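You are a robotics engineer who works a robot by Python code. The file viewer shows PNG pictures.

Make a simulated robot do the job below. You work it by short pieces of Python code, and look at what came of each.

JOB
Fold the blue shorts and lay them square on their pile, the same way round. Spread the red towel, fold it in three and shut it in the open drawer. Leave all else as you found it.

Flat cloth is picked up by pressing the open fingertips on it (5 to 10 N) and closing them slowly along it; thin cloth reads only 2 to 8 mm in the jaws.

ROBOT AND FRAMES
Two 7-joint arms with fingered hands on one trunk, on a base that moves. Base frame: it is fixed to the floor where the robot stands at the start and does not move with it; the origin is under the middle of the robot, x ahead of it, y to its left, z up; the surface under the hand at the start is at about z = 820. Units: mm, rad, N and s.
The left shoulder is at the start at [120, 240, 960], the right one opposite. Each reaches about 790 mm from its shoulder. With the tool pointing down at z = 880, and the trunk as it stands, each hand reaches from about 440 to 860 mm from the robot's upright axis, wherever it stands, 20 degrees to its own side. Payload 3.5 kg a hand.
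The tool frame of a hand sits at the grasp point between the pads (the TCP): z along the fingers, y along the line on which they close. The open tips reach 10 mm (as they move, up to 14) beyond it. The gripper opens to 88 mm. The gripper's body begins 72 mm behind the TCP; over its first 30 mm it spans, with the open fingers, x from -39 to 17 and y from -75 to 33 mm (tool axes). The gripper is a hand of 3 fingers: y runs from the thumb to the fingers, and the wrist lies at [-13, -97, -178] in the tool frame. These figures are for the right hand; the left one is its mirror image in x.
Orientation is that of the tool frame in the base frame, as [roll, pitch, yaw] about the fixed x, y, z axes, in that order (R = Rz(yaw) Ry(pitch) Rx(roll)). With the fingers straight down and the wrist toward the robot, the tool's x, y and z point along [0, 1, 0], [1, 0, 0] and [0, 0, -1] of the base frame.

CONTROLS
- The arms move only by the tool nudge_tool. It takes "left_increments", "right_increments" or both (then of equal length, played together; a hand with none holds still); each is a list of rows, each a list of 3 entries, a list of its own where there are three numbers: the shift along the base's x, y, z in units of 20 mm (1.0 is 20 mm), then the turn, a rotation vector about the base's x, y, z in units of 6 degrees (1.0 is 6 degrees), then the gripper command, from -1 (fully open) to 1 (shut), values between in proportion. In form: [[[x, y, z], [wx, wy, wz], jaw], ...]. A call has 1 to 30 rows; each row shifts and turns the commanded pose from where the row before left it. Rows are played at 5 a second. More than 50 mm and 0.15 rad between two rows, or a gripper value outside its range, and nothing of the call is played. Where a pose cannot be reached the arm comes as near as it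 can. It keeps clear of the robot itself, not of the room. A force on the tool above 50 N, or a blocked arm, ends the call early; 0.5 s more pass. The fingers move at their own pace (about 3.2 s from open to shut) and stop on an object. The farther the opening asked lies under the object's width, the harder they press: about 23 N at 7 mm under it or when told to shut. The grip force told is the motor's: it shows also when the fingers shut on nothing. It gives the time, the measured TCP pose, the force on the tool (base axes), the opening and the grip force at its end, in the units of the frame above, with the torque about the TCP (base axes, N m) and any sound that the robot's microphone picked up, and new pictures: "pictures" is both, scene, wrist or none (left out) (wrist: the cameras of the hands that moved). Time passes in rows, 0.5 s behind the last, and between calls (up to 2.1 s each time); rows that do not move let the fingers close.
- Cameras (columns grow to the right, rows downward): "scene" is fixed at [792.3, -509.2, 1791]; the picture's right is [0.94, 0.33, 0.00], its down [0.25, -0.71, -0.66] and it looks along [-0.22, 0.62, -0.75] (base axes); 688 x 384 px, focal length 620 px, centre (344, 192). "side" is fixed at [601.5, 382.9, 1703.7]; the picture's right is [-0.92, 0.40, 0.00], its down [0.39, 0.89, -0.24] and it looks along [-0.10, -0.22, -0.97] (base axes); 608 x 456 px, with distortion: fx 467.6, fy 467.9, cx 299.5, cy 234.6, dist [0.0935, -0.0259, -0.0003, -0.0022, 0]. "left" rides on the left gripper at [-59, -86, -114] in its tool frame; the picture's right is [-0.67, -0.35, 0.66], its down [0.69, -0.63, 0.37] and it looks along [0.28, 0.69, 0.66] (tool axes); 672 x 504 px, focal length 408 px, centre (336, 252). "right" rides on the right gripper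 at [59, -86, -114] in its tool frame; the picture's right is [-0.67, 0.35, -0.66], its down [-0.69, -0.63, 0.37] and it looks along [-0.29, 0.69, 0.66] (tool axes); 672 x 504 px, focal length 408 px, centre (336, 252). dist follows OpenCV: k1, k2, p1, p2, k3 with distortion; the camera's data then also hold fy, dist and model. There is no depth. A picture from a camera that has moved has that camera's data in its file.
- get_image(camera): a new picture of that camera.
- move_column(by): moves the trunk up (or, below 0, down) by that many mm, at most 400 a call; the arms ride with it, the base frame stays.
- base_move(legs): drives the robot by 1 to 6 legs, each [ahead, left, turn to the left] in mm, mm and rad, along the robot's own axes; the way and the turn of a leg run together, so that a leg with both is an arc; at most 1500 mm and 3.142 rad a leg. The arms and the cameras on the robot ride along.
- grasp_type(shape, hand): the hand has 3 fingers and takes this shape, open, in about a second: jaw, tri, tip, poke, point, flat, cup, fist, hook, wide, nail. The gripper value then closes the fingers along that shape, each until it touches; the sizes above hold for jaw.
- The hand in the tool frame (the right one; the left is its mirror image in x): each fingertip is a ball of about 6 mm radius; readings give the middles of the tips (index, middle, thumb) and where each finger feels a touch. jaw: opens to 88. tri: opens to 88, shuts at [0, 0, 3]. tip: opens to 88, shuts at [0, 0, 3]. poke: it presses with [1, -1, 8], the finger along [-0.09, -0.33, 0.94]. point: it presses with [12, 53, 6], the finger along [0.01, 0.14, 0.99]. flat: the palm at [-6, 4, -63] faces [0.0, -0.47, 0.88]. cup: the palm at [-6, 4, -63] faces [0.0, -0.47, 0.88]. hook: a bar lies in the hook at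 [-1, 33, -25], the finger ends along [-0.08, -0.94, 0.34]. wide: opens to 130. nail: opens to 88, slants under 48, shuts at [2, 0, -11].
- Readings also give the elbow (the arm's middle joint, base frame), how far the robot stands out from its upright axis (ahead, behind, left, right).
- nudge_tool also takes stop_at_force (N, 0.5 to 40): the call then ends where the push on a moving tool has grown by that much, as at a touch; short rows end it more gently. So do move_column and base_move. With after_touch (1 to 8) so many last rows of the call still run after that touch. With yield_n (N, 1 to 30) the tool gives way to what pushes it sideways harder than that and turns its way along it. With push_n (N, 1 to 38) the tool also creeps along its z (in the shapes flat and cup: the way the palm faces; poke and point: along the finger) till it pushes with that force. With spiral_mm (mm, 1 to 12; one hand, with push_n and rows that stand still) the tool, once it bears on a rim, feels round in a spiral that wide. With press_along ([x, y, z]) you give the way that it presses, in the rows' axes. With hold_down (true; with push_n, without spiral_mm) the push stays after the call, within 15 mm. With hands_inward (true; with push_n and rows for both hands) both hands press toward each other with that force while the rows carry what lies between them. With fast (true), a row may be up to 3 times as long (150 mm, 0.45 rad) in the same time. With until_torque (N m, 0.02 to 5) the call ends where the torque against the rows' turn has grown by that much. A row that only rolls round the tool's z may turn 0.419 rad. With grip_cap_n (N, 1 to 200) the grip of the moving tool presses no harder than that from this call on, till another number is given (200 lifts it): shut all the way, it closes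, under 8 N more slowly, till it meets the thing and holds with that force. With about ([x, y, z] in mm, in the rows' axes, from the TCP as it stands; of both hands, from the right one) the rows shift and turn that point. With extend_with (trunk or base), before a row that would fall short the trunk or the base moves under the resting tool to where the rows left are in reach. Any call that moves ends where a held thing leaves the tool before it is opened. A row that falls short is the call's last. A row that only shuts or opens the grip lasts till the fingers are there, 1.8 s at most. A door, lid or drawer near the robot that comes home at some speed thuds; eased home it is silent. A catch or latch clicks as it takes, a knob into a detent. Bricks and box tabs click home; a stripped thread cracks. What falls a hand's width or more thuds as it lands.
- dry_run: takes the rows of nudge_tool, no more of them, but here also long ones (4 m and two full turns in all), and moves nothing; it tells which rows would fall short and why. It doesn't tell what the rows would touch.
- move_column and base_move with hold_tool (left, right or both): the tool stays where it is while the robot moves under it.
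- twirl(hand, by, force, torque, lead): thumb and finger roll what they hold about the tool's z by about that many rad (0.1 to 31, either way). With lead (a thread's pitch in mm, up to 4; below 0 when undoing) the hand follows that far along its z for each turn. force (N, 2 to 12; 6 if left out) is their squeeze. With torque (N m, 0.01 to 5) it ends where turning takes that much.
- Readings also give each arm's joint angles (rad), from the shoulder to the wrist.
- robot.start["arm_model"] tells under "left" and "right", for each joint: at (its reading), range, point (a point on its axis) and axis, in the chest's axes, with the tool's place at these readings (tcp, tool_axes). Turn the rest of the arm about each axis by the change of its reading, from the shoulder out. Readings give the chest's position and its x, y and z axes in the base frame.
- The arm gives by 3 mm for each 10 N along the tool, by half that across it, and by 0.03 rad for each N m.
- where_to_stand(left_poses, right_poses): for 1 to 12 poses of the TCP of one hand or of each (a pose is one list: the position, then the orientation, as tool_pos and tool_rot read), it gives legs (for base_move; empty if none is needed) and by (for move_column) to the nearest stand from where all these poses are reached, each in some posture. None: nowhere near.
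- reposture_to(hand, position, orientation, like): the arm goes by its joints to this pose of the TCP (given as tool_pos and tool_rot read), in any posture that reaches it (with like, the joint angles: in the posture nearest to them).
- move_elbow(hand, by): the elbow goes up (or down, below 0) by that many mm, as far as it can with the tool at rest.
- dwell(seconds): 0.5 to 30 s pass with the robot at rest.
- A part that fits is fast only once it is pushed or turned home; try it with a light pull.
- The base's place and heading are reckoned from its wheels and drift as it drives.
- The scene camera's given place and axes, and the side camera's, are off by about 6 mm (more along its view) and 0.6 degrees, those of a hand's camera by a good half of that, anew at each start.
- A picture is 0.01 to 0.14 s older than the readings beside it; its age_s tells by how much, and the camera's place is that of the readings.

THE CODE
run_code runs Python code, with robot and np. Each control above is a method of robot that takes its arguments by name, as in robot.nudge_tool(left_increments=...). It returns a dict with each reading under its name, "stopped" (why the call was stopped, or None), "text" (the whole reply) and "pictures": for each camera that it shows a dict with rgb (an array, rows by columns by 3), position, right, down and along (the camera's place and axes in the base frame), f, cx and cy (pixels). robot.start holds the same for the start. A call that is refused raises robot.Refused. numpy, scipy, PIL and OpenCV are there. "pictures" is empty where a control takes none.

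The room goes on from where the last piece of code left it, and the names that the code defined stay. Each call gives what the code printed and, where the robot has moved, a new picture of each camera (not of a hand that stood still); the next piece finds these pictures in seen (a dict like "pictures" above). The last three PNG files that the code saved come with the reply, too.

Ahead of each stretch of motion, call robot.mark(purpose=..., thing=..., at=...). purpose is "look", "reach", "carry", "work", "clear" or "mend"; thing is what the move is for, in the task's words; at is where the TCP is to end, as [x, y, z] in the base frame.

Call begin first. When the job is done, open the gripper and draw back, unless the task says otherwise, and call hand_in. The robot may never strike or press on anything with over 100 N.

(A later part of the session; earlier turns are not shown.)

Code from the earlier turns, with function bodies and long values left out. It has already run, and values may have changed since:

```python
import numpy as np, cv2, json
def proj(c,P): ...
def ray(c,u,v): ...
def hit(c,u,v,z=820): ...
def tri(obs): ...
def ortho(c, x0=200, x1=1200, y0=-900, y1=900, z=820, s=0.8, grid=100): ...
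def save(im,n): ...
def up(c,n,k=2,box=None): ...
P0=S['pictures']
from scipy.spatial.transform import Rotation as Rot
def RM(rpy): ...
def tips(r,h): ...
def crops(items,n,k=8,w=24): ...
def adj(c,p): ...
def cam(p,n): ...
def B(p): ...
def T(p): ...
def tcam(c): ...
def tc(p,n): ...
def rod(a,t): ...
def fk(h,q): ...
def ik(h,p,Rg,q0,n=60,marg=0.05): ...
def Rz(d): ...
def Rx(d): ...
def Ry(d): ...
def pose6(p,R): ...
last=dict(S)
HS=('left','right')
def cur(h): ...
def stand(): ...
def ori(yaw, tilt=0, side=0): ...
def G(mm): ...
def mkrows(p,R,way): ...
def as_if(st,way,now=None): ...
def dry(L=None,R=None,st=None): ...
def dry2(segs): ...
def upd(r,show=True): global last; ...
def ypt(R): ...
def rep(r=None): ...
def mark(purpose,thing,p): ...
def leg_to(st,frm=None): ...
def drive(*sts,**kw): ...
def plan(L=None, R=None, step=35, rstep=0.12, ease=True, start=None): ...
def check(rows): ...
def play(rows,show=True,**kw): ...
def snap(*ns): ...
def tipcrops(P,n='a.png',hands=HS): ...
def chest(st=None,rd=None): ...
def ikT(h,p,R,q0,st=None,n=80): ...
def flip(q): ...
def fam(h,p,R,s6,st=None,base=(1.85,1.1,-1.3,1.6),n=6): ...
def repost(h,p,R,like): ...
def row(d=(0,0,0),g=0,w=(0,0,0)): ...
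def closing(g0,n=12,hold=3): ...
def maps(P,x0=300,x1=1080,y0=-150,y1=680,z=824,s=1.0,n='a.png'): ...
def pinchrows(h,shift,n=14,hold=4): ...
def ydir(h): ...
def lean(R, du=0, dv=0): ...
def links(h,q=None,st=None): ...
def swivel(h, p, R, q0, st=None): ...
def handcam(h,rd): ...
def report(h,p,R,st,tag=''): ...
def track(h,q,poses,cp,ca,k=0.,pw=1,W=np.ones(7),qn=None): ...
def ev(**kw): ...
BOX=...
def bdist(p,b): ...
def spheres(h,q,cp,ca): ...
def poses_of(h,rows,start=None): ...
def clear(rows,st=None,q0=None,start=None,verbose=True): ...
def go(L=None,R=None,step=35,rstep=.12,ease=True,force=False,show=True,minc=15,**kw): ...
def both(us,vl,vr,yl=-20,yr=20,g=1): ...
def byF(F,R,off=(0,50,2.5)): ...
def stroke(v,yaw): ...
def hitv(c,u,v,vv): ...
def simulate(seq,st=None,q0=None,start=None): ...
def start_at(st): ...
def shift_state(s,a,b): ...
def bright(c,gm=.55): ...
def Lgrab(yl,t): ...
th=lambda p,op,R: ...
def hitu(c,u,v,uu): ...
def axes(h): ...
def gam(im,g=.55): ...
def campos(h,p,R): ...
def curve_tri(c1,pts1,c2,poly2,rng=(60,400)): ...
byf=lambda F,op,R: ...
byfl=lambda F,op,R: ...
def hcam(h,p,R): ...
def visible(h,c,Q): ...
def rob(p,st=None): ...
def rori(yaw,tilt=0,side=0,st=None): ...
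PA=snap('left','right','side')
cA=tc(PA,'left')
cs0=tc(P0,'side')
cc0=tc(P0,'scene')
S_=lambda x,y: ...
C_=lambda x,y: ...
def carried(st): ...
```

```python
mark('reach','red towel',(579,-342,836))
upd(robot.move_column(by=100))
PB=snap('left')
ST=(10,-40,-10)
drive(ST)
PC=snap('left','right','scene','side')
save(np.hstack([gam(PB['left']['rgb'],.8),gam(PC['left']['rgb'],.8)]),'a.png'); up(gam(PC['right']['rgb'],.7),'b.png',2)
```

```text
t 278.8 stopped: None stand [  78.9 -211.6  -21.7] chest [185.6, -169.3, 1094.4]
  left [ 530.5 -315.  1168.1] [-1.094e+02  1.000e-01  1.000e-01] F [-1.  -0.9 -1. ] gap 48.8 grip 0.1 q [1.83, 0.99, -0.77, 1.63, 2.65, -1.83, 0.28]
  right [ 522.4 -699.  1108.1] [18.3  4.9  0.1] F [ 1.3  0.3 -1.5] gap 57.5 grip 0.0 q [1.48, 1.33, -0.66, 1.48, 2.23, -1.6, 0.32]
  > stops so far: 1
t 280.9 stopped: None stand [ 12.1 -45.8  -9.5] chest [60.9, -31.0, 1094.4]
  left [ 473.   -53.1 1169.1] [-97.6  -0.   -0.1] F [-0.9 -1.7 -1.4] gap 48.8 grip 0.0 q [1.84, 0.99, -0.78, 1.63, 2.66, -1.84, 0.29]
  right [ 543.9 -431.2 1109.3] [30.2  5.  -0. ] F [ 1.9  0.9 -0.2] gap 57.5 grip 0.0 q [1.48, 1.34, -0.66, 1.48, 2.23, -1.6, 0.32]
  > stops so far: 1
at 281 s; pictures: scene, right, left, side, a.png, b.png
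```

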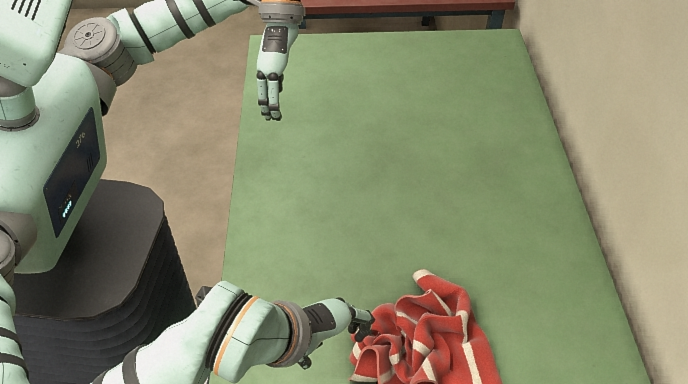

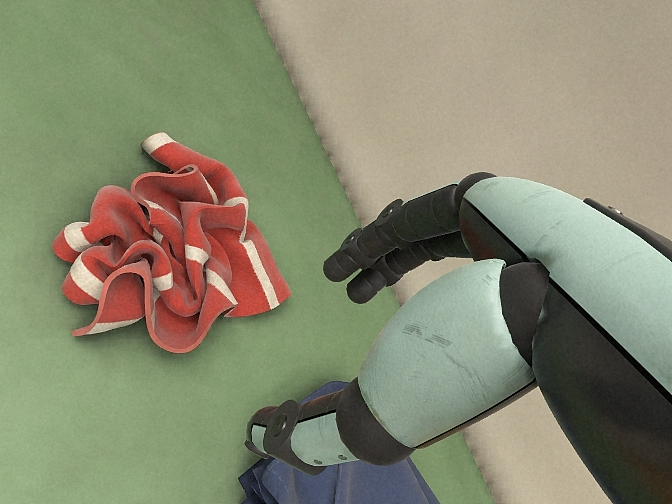

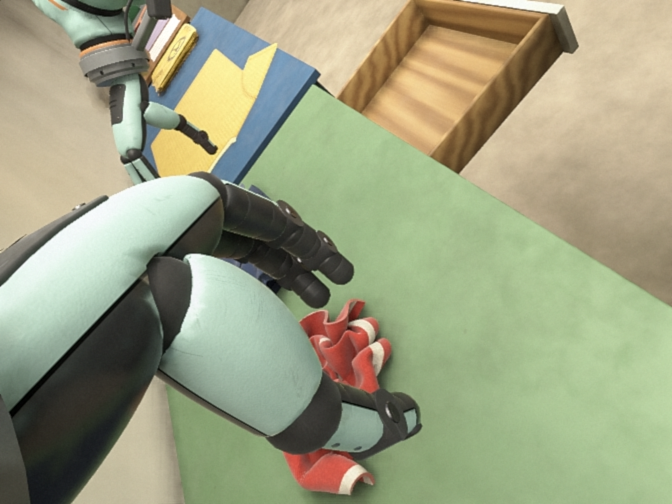

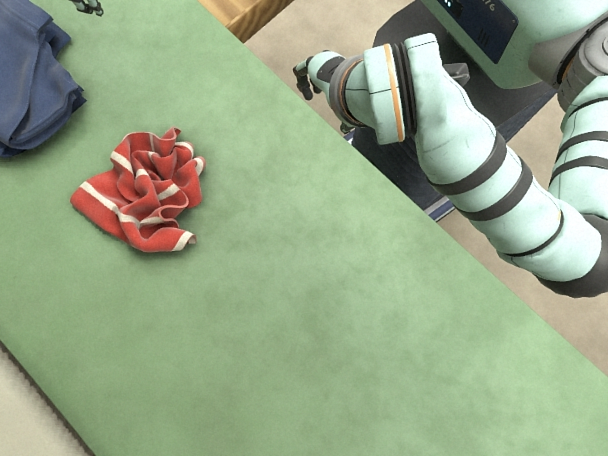

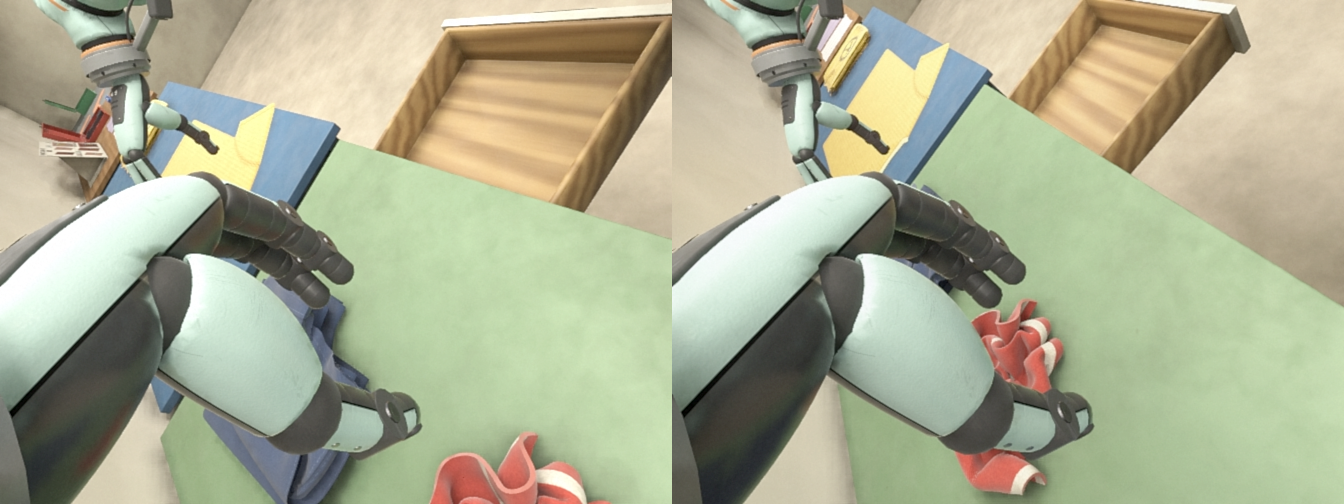

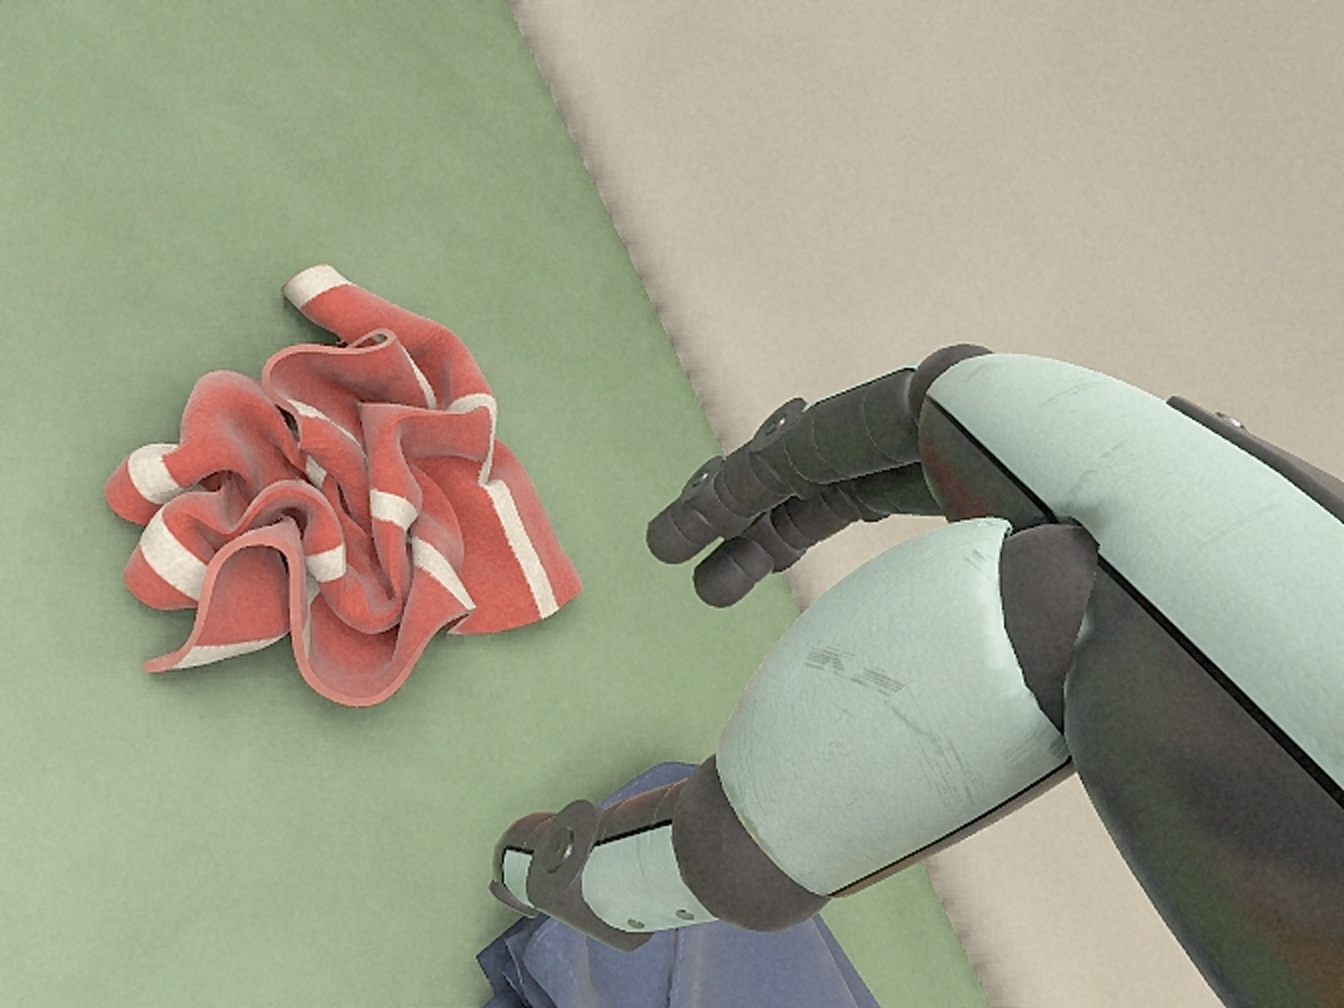

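```python
cB=tc(PB,'left');cC=tc(PC,'left')
up(gam(PB['left']['rgb'],.8),'a.png',4,(360,0,672,230)); up(gam(PC['left']['rgb'],.8),'b.png',5,(325,0,590,185))
cp,ca=chest(); 
for h in HS: print(h,'shoulder',(Rz(-stand()[2])@(cp+ca@fk(h,last[h+'_joint angles'])[2][1]-[*stand()[:2],0])).round())
print(last['text'])
```

```text
left shoulder [  96.  233. 1105.]
right shoulder [  93. -235. 1098.]
t: 280.9
left_tool_pos: [460.1, 121.9, 1169.1]
left_tool_rot: [3.142, 0.002, 0.239]
left_ft_force: [-0.2, -1.9, -1.4]
left_moment: [0.04, 0.11, 0.09]
left_finger_gap: 48.8
left_grasp_force: 0.0
left_shape: jaw
left_fingertips: [[-5.1, 30.9, 3.4], [10.5, 29.5, 3.7], [-0.1, -32.3, 2.1]]
left_joint angles: [1.838, 0.991, -0.775, 1.628, 2.658, -1.838, 0.288]
left_elbow: [292.0, 402.0, 1187.0]
right_tool_pos: [663.2, -204.8, 1109.3]
right_tool_rot: [3.054, 0.0, 2.468]
right_ft_force: [1.5, 1.5, -0.2]
right_moment: [-0.19, 0.16, 0.1]
right_finger_gap: 57.5
right_grasp_force: 0.0
right_shape: jaw
right_fingertips: [[4.5, 33.8, 4.0], [-9.2, 33.7, 3.4], [-0.3, -35.8, 3.3]]
right_joint angles: [1.475, 1.337, -0.665, 1.478, 2.227, -1.6, 0.318]
right_elbow: [393.0, -444.0, 1142.0]
trunk travel left (down, up): [-173.0, 281.0]
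robot x, y, heading: [27.9, -38.3, 0.205]
stands out: [640.0, 260.0, 450.0, 540.0]
chest position: [60.9, -31.0, 1094.4]
chest axes: [[0.9578, 0.1962, -0.21], [-0.2005, 0.9797, 0.0008], [0.2059, 0.0414, 0.9777]]
stops so far: 1
at 281 s; pictures: a.png, b.png
```

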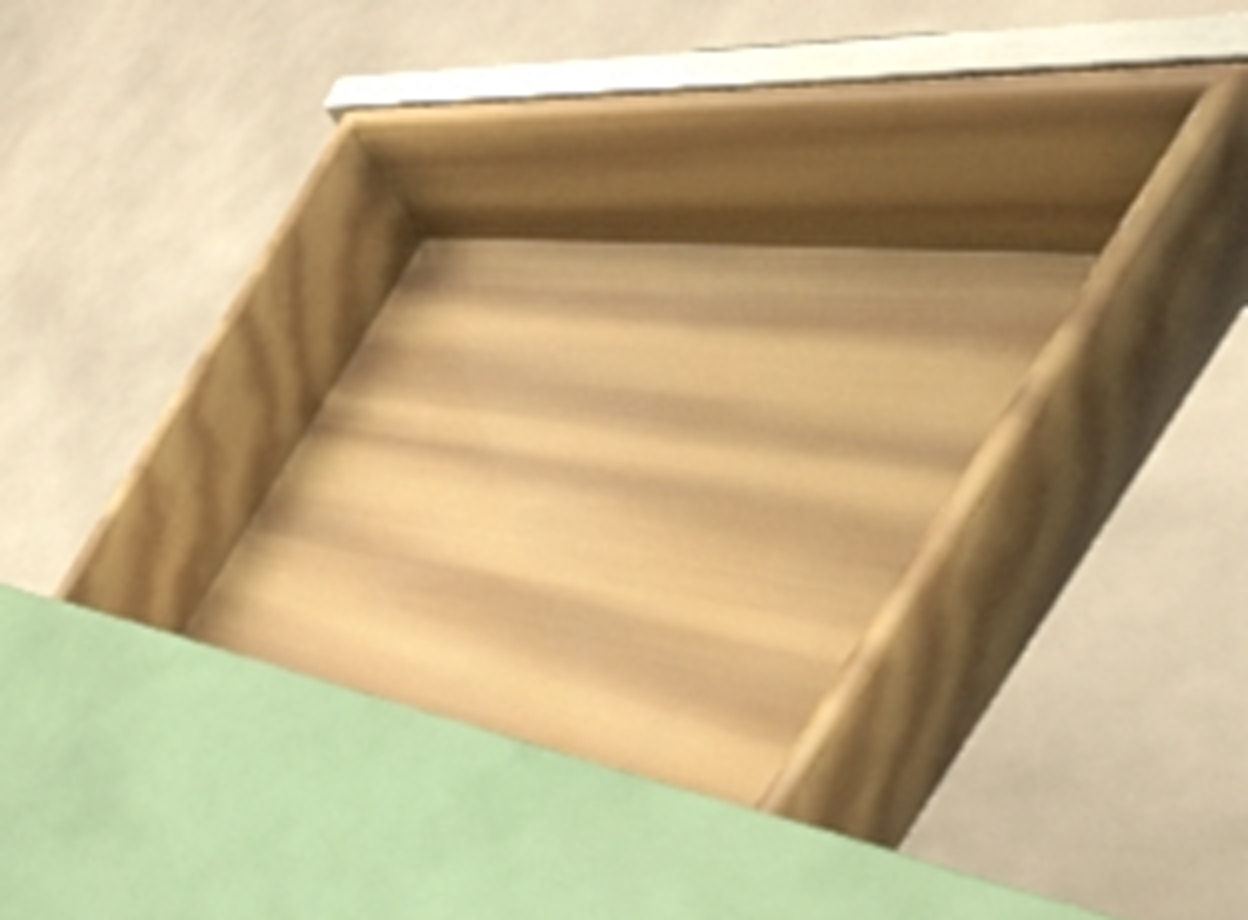

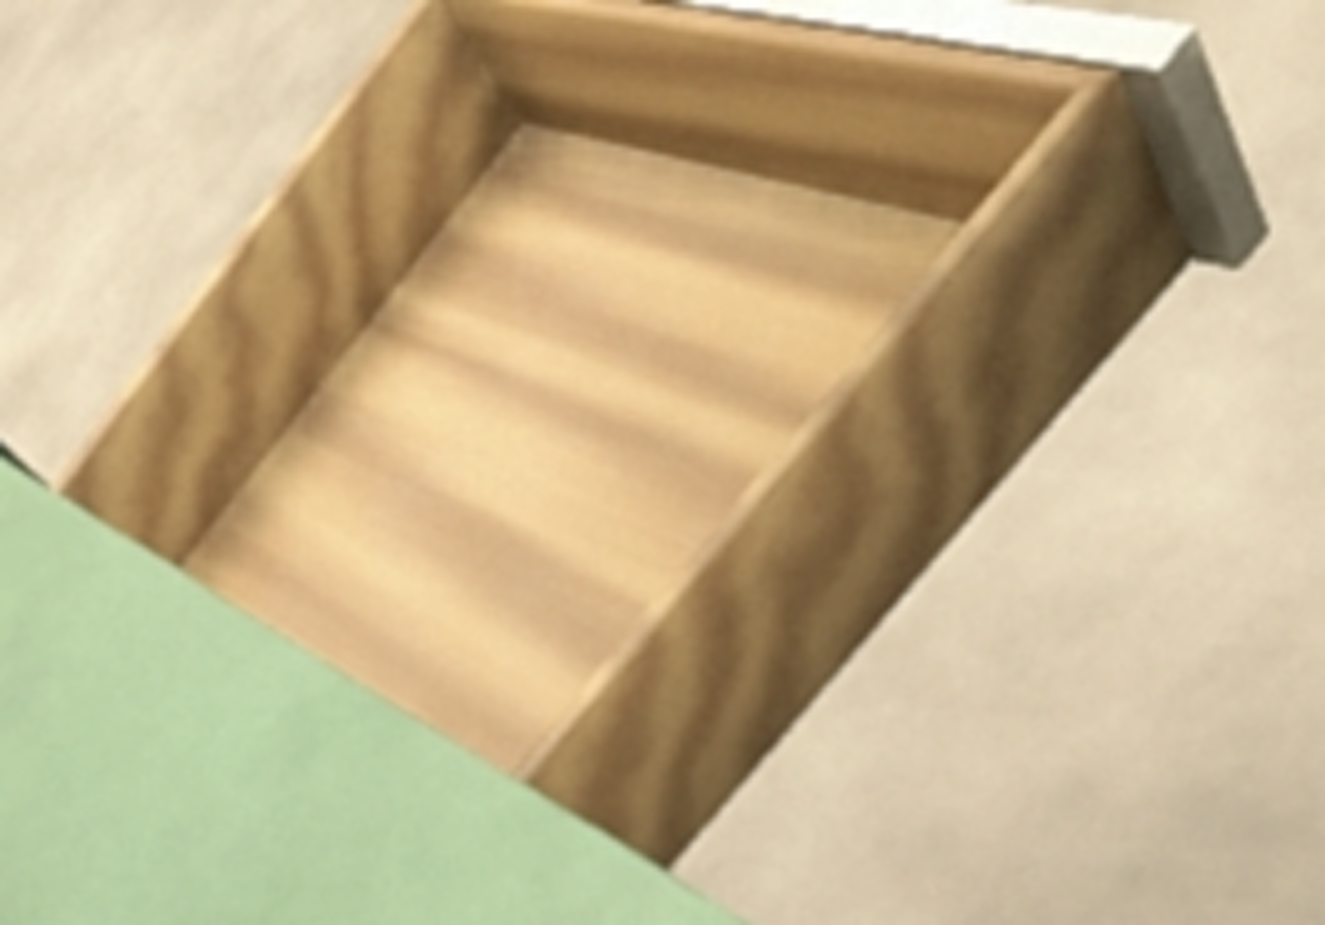

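```python
b_=lambda x,y:(360+x/4-.38,y/4-.38); c_=lambda x,y:(325+x/5-.4,y/5-.4)
def T3(obs): p,e=tri(obs); return p.round(),np.round(e,1)
print('floor front right',T3([(cB,*b_(425,238)),(cC,*c_(522,124)),(cA,882/2,45/2)]))
print('inner rim front left',T3([(cB,*b_(1205,88)),(cC,*c_(1078,90))]))
print('inner rim front right',T3([(cB,*b_(358,128)),(cC,*c_(447,8))]))
pf,_=tri([(cB,*b_(1205,88)),(cC,*c_(1078,90))])
for z in (pf[2],pf[2]+8): print(z,'panel',hit(cC,*c_(1160,72),z).round(),hit(cC,*c_(1197,27),z).round(),hit(cB,*b_(326,104),z).round(),hit(cB,*b_(337,77),z).round())
pp=hit(cC,*c_(1160,72),pf[2]+5); print('panel bottom',hitv(cC,*c_(1232,268),pp[1]).round(),hitv(cC,*c_(1268,232),pp[1]).round())
print('table edge in C',[hit(cC,x,y,820).round().tolist() for x,y in ((317,83),(458,173),(670,306))],'in B',[hit(cB,x,y,820).round().tolist() for x,y in ((338,140),(585,212),(670,236))])
cR=tc(PC,'right')
print('A',T3([(cs0,*S_(882,110)),(cc0,*C_(100,875))]),T3([(cR,145/2,665/2),(cC,364,302)]))
print('rim',curve_tri(cR,np.array([(165,664),(187,652),(200,620),(208,580),(225,548),(262,535)])/2,cs0,[S_(*p) for p in ((882,110),(850,88),(832,88),(835,120),(842,150),(820,172),(770,172),(735,165),(690,135))],rng=(300,600)))
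```

```text
floor front right (array([  77., -817.,  721.]), array([1.2, 0.5, 1.6]))
inner rim front left (array([  73., -476.,  790.]), array([0., 0.]))
inner rim front right (array([  72., -824.,  786.]), array([2.8, 2.8]))
789.7432572845139 panel [  64. -454.  790.] [  48. -454.  790.] [  57. -853.  790.] [  42. -856.  790.]
797.7432572845139 panel [  70. -446.  798.] [  54. -446.  798.] [  64. -843.  798.] [  50. -846.  798.]
panel bottom [  69. -449.  712.] [  54. -449.  710.]
table edge in C [[333.0, -894.0, 820.0], [342.0, -372.0, 820.0], [346.0, -71.0, 820.0]] in B [[341.0, -911.0, 820.0], [342.0, -418.0, 820.0], [341.0, -337.0, 820.0]]
A (array([ 570., -336.,  828.]), array([1., 1.])) (array([ 569., -346.,  822.]), array([4.9, 4.9]))
rim [(array([ 570., -349.,  824.]), np.float64(0.1)), (array([ 585., -344.,  811.]), np.float64(0.0)), (array([ 588., -335.,  828.]), np.float64(0.1)), (array([ 583., -328.,  863.]), np.float64(0.0)), (array([ 594., -315.,  863.]), np.float64(0.0)), (array([ 606., -316.,  872.]), np.float64(0.1))]
at 281 s; pictures: none, as the robot has not moved
```

```python
BOX['drawer']=([40,-855,705],[340,-448,796])
Rp=lean(ori(-85,0),du=33); pA=np.array((579,-350,836.))
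Lw=[((495,-230,1010),lean(ori(-90,0),du=20),G(38)),(pA-Rp[:,2]*55,Rp,G(30))]
Rw=[((540,-450,1105),ori(30,8),G(57)),((535,-500,1100),ori(32,10),G(57))]
simulate([('a',Lw,None),('b',[(pA,Rp,G(30))],None)]); print(check(plan(Lw+[(pA,Rp,G(30))],None)))
```

```text
a
  clr left (96, 'cam', 'table', 14) elbow end [ 405.   30. 1034.] q [1.6, 0.08, -1.17, 1.12, 1.0, -1.06, 0.29] margin 0.26 err 0
b
  clr left (50, 'cam', 'table', 3) elbow end [ 393.   18. 1017.] q [1.56, 0.02, -1.2, 0.9, 0.97, -0.86, 0.12] margin 0.42 err 0
(True, 'every row is in reach')
at 281 s; pictures: scene, side
```

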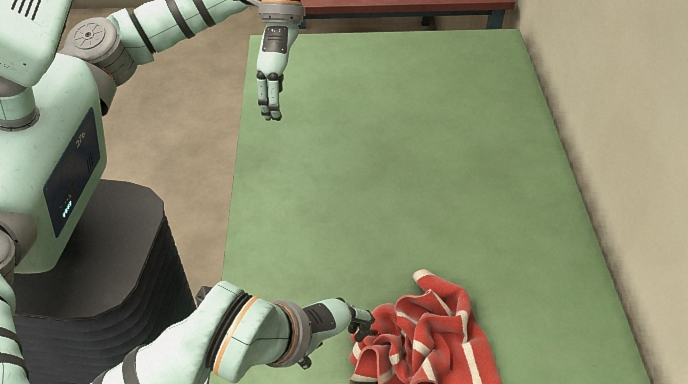

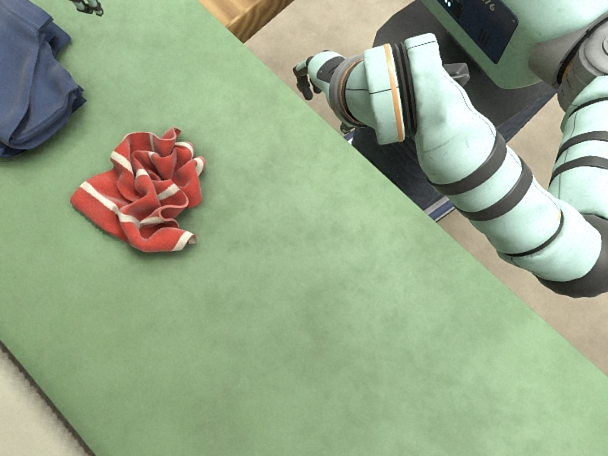

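```python
go(L=Lw,step=35)
P=snap('left','right','side','scene'); cL=tc(P,'left')
im=P['left']['rgb'].copy(); up(gam(im,.8),'a.png',3,(200,150,620,504))
up(P['right']['rgb'],'b.png',4,(30,230,260,420))
print([T(x).round() for x in tips(last,'left')])
```

```text
t 284.3 stopped: None stand [ 12.2 -45.9  -9.5] chest [60.6, -31.3, 1094.5]
  left [ 548.2 -349.5  881.8] [-85.8   2.7  32.9] F [-0.3  0.3 -2. ] gap 30.2 grip 0.0 q [1.6, 0.09, -1.18, 1.13, 1.0, -1.06, 0.3]
  right [ 543.2 -431.4 1109.8] [30.2  5.  -0. ] F [ 1.1  0.6 -0.4] gap 57.5 grip 0.1 q [1.48, 1.34, -0.66, 1.48, 2.23, -1.6, 0.32]
  > left joints allow a turn about the tool's z of: [0.698, -1.047]
  > stops so far: 1
[array([ 548., -370.,  877.]), array([ 559., -369.,  885.]), array([ 548., -327.,  879.])]
at 284 s; pictures: scene, left, side, a.png, b.png
```

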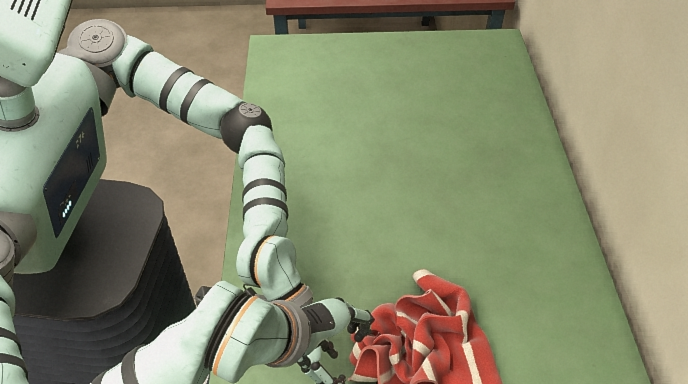

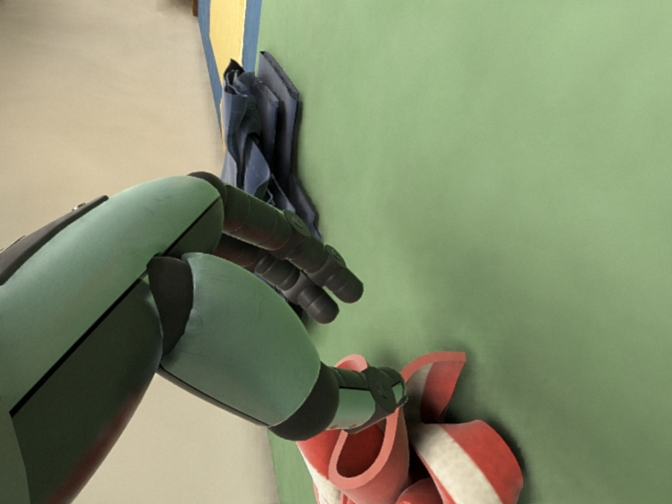

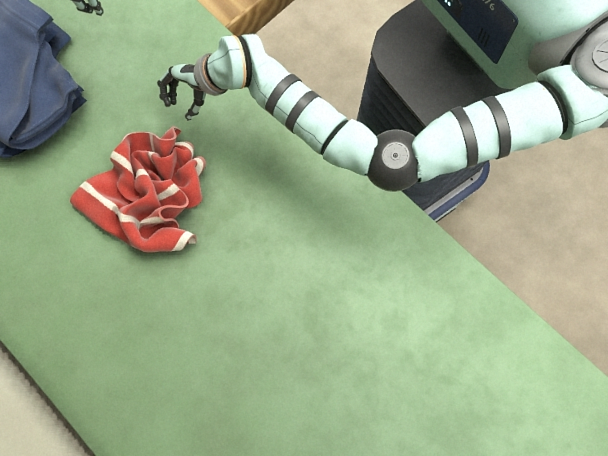

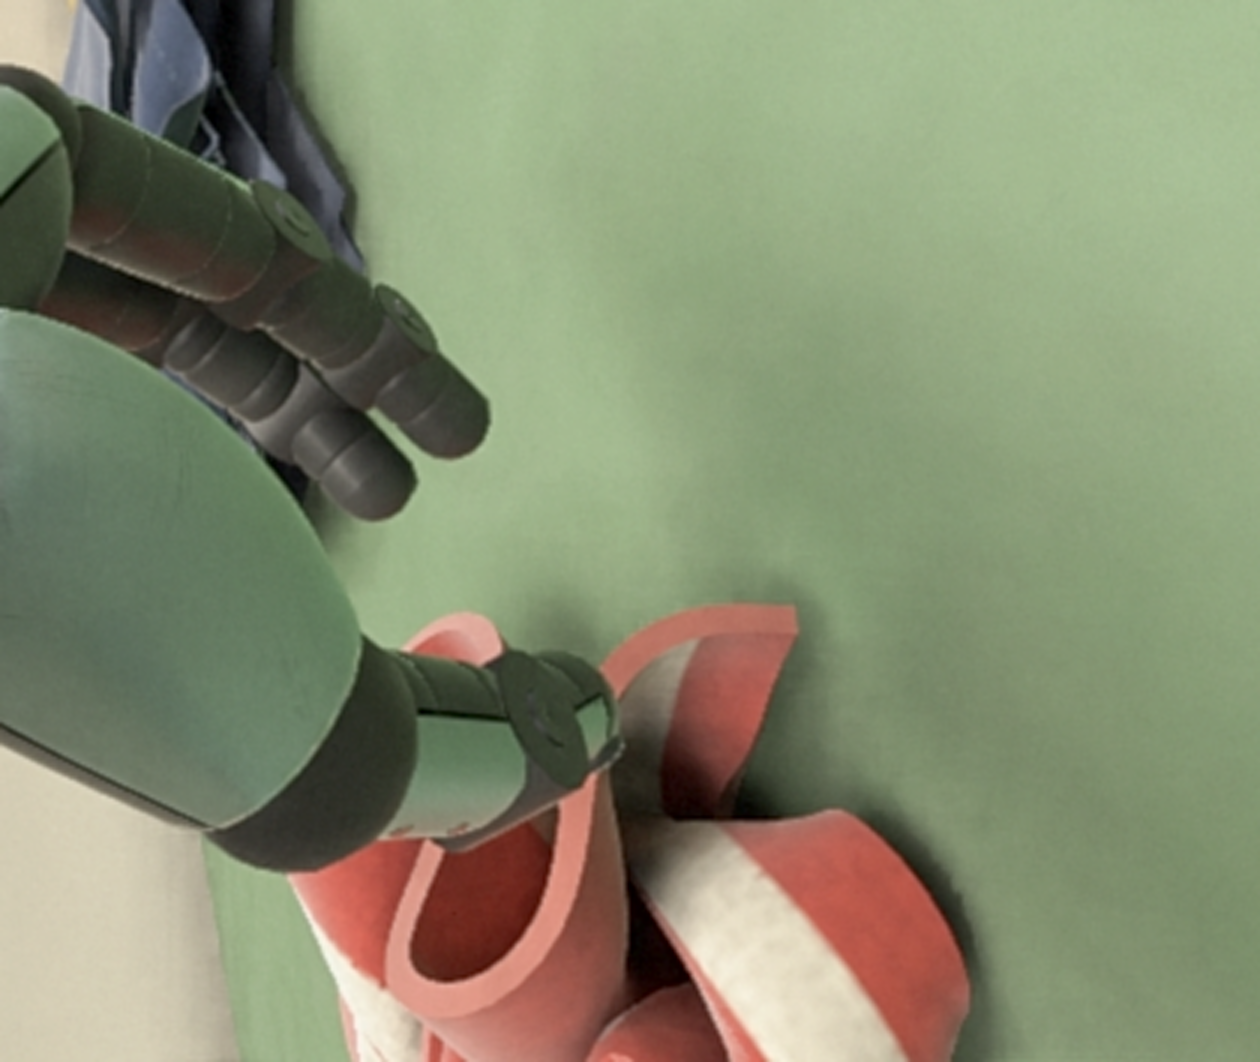

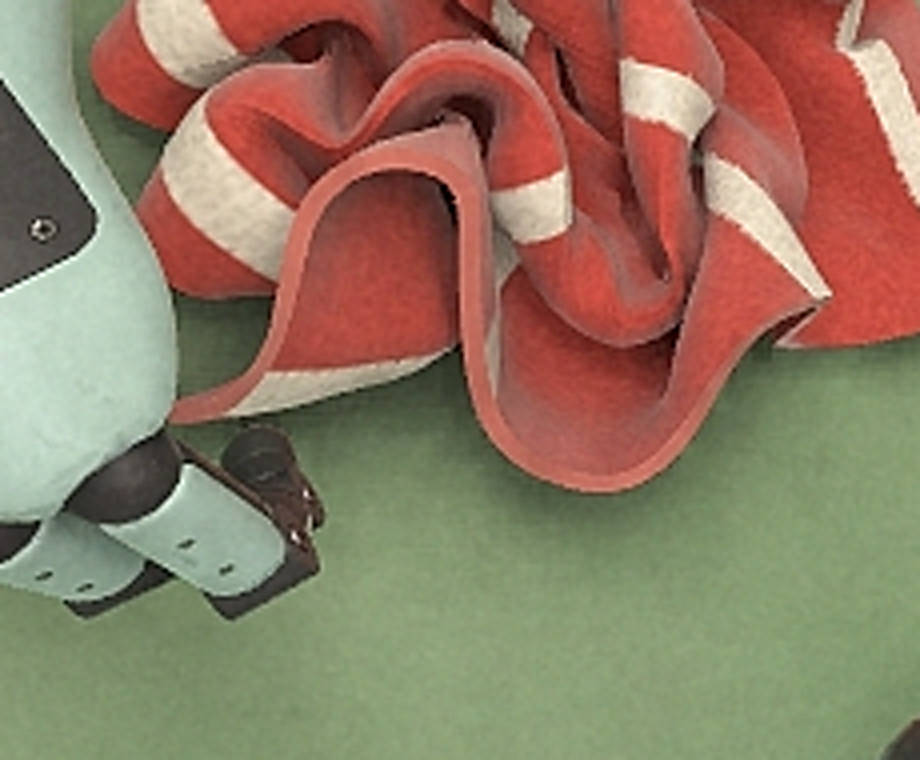

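```python
l_=lambda x,y:(200+x/3-.33,150+y/3-.33)
print('A',T3([(cL,*l_(797,618)),(cR,146/2,665/2)]),T3([(cL,*l_(797,618)),(cC,364,302)]))
print('rim',curve_tri(cL,[l_(*p) for p in ((750,615),(700,620),(650,642),(610,680),(580,800),(560,900),(500,980))],cR,np.array([(146,665),(165,664),(187,652),(200,620),(208,580),(225,548),(262,535),(290,548)])/2,rng=(100,300)))
print('bottom edge',[hit(cL,*l_(x,y),822).round().tolist() for x,y in ((797,633),(765,715),(735,800))])
print('loop',[hit(cL,*l_(x,y),z).round().tolist() for x,y,z in ((835,812,835),(700,820,850),(965,990,828))])
```

```text
A (array([ 567., -344.,  822.]), array([3.2, 3.2])) (array([ 574., -346.,  820.]), array([2., 2.]))
rim [(array([ 576., -347.,  825.]), np.float64(0.1)), (array([ 577., -348.,  833.]), np.float64(0.2)), (array([ 576., -346.,  843.]), np.float64(0.2)), (array([ 578., -342.,  851.]), np.float64(0.2)), (array([ 583., -328.,  860.]), np.float64(0.3)), (array([ 591., -318.,  865.]), np.float64(0.1)), (array([ 608., -315.,  869.]), np.float64(0.1))]
bottom edge [[571.0, -341.0, 822.0], [588.0, -337.0, 822.0], [606.0, -331.0, 822.0]]
loop [[567.0, -314.0, 835.0], [574.0, -319.0, 850.0], [571.0, -292.0, 828.0]]
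at 284 s; pictures: none, as the robot has not moved
```

```python
go(L=[((586,-346,838),Rp,G(26))],step=14,show=False)
play({'left':[row(g=x) for x in np.linspace(G(26),1,5)[1:]]+[row(g=1)]*3})
P=snap('left','right'); up(gam(P['left']['rgb'],.8),'a.png',3,(200,150,620,504))
up(P['right']['rgb'],'b.png',4,(30,230,260,420))
```

```text
t 290.2 stopped: None stand [ 12.2 -45.9  -9.5] chest [60.5, -31.4, 1094.5]
  left [ 586.  -345.7  838.6] [-85.8   2.8  32.9] F [ 0.6 -0.1  0.4] gap 2.1 grip 23.5 q [1.57, 0.03, -1.2, 0.9, 0.99, -0.86, 0.11]
  right [ 543.2 -431.4 1109.7] [30.2  5.  -0. ] F [ 1.1  0.8 -0.3] gap 57.5 grip 0.0 q [1.48, 1.34, -0.66, 1.48, 2.23, -1.6, 0.32]
  > left_mean force: [0.73, -0.03, 0.44]
  > right_mean force: [0.75, 1.09, -0.33]
  > left joints allow a turn about the tool's z of: [0.524, -1.047]
  > stops so far: 1
at 291 s; pictures: scene, left, side, a.png, b.png
```

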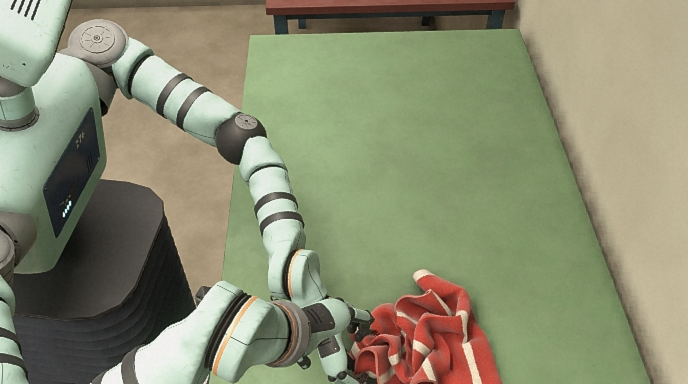

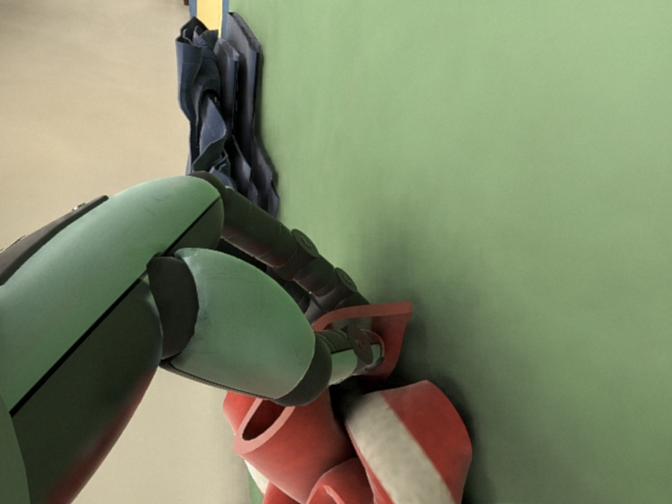

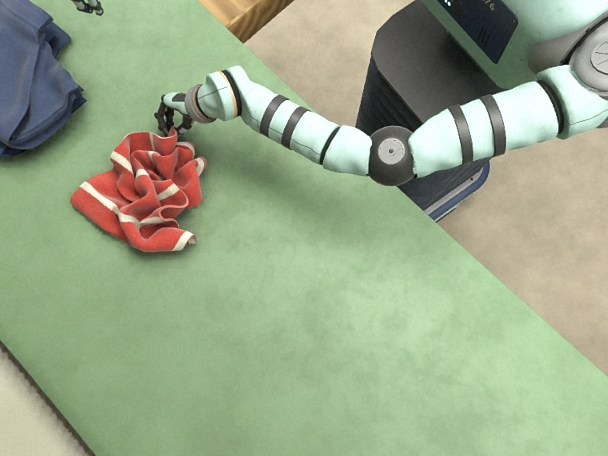

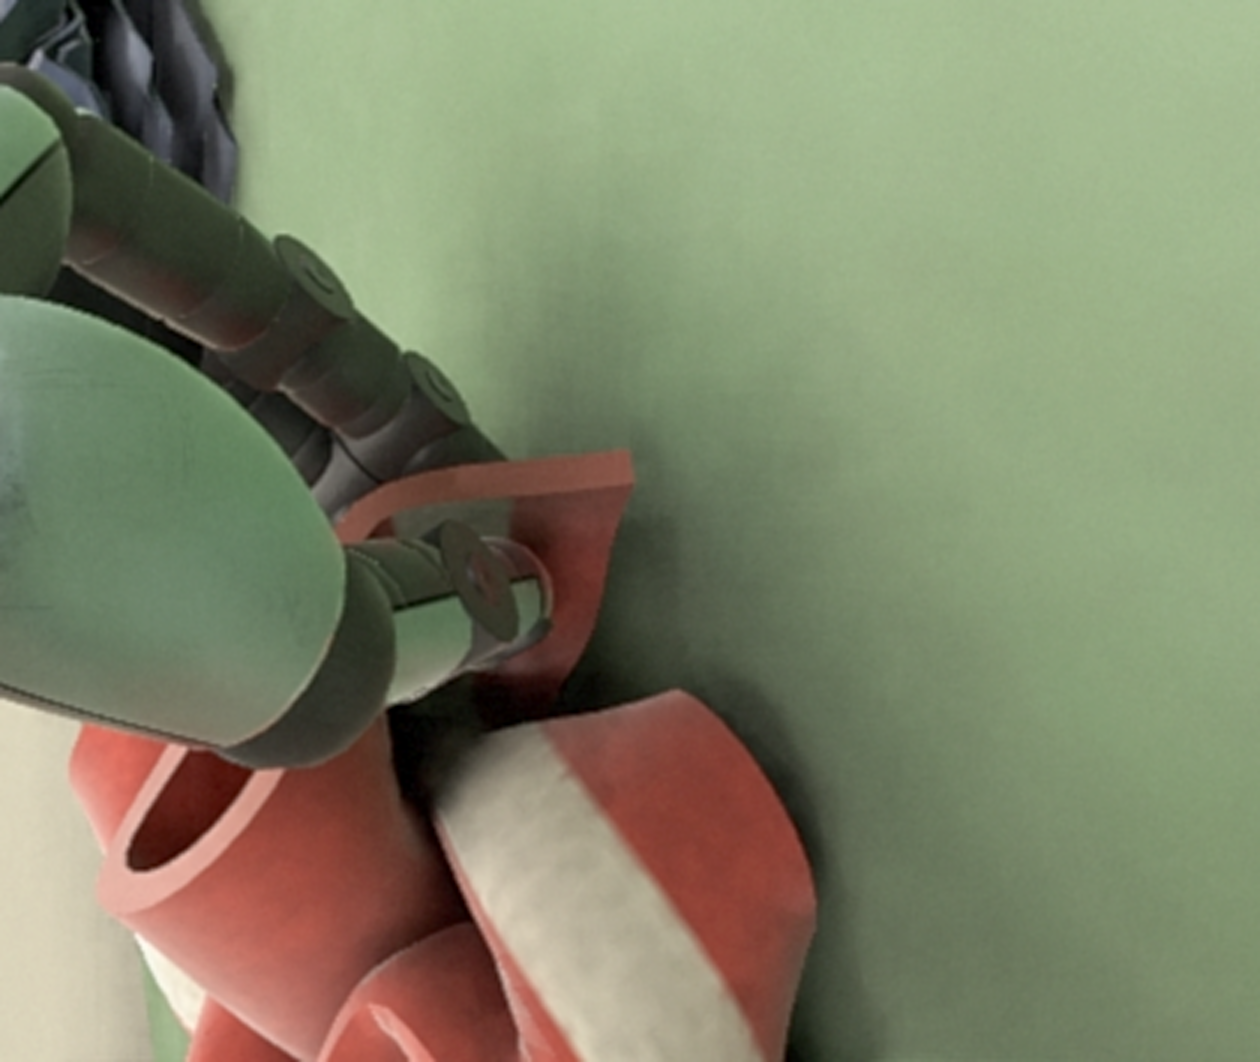

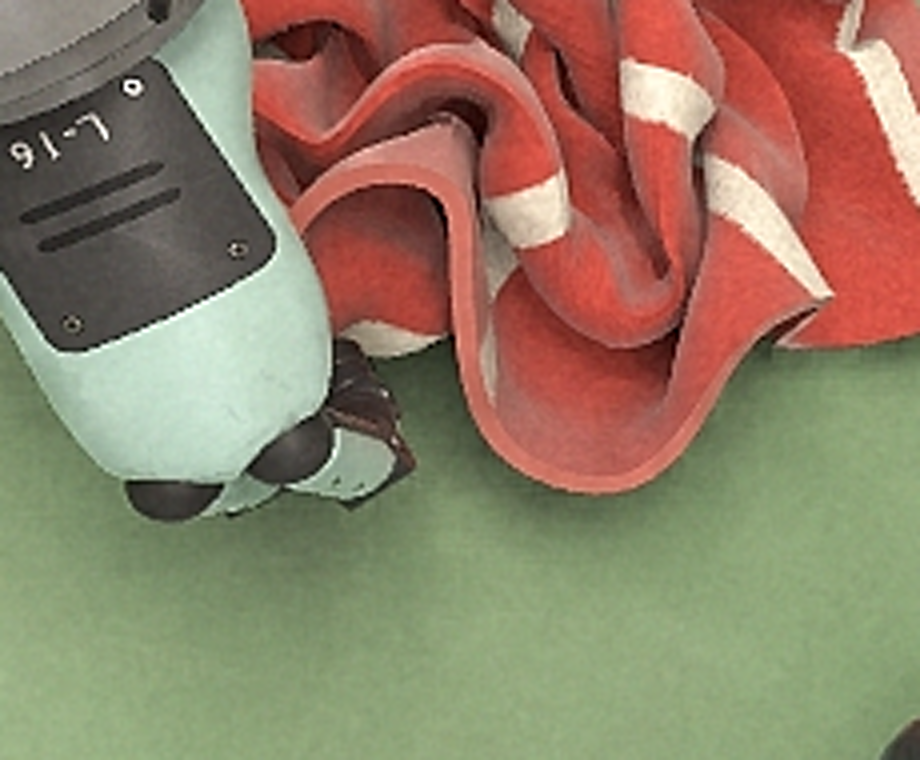

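```python
from scipy.spatial.transform import Slerp
def mix(Ra,Rb,t): return Slerp([0,1],Rot.from_matrix([Ra,Rb]))(t).as_matrix()
Rh=ori(-75,50)
Lw=[((575,-315,930),mix(Rp,Rh,.2),1),((568,-170,1130),mix(Rp,Rh,.65),1),((570,0,1330),Rh,1)]
pr,Rr=cur('right')
Rw=[(pr,Rr,G(57)),((535,-420,1090),ori(40,20),G(57)),((520,-330,1030),ori(55,45),G(57))]
simulate([('a',Lw,Rw)]); print(check(plan(Lw,Rw)))
```

```text
a
  clr left (64, 'cam', 'table', 0) elbow end [ 402.  322. 1147.] q [1.59, 1.11, -0.33, 1.48, 2.36, -1.17, 0.04] margin 0.47 err 0
  clr right (117, 'elbow', 'drawer', 19) elbow end [ 162. -555.  973.] q [0.73, 1.05, -0.14, 1.77, 2.35, -0.99, -0.53] margin 0.50 err 0
(True, 'every row is in reach')
at 293 s; pictures: scene, side
```

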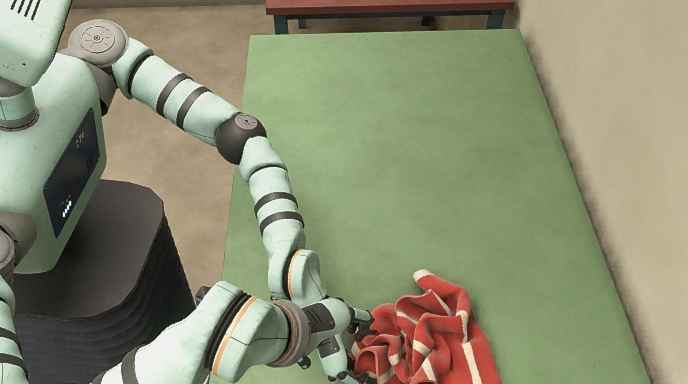

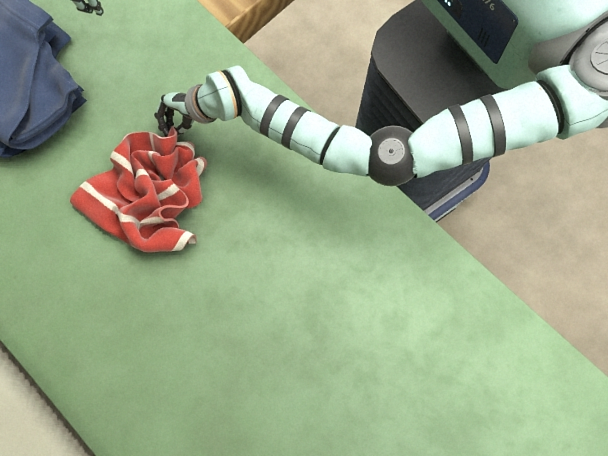

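```python
mark('work','red towel: lift it open by a corner',(570,0,1330))
go(Lw,Rw,step=35)
P=snap('left','right','scene','side')
up(P['scene']['rgb'],'a.png',3,(180,0,560,384)); up(P['right']['rgb'],'b.png',2)
```

```text
t 297.7 stopped: None stand [ 12.2 -45.9  -9.5] chest [60.4, -30.4, 1093.9]
  left [5.7000e+02 1.0000e-01 1.3299e+03] [-75.   49.7   0. ] F [ 0.1 -3.5 -2.4] gap 0.0 grip 23.4 q [1.6, 1.11, -0.33, 1.49, 2.35, -1.18, 0.06]
  right [ 520.1 -329.6 1030.4] [54.9 45.  -0. ] F [ 1.8 -0.1  0. ] gap 57.5 grip 0.0 q [0.72, 1.07, -0.14, 1.78, 2.36, -0.98, -0.53]
  > left joints allow a turn about the tool's z of: [1.047, -2.618]
  > right joints allow a turn about the tool's z of: [0.524, -1.222]
  > stops so far: 1
at 299 s; pictures: scene, right, left, side, a.png, b.png
```

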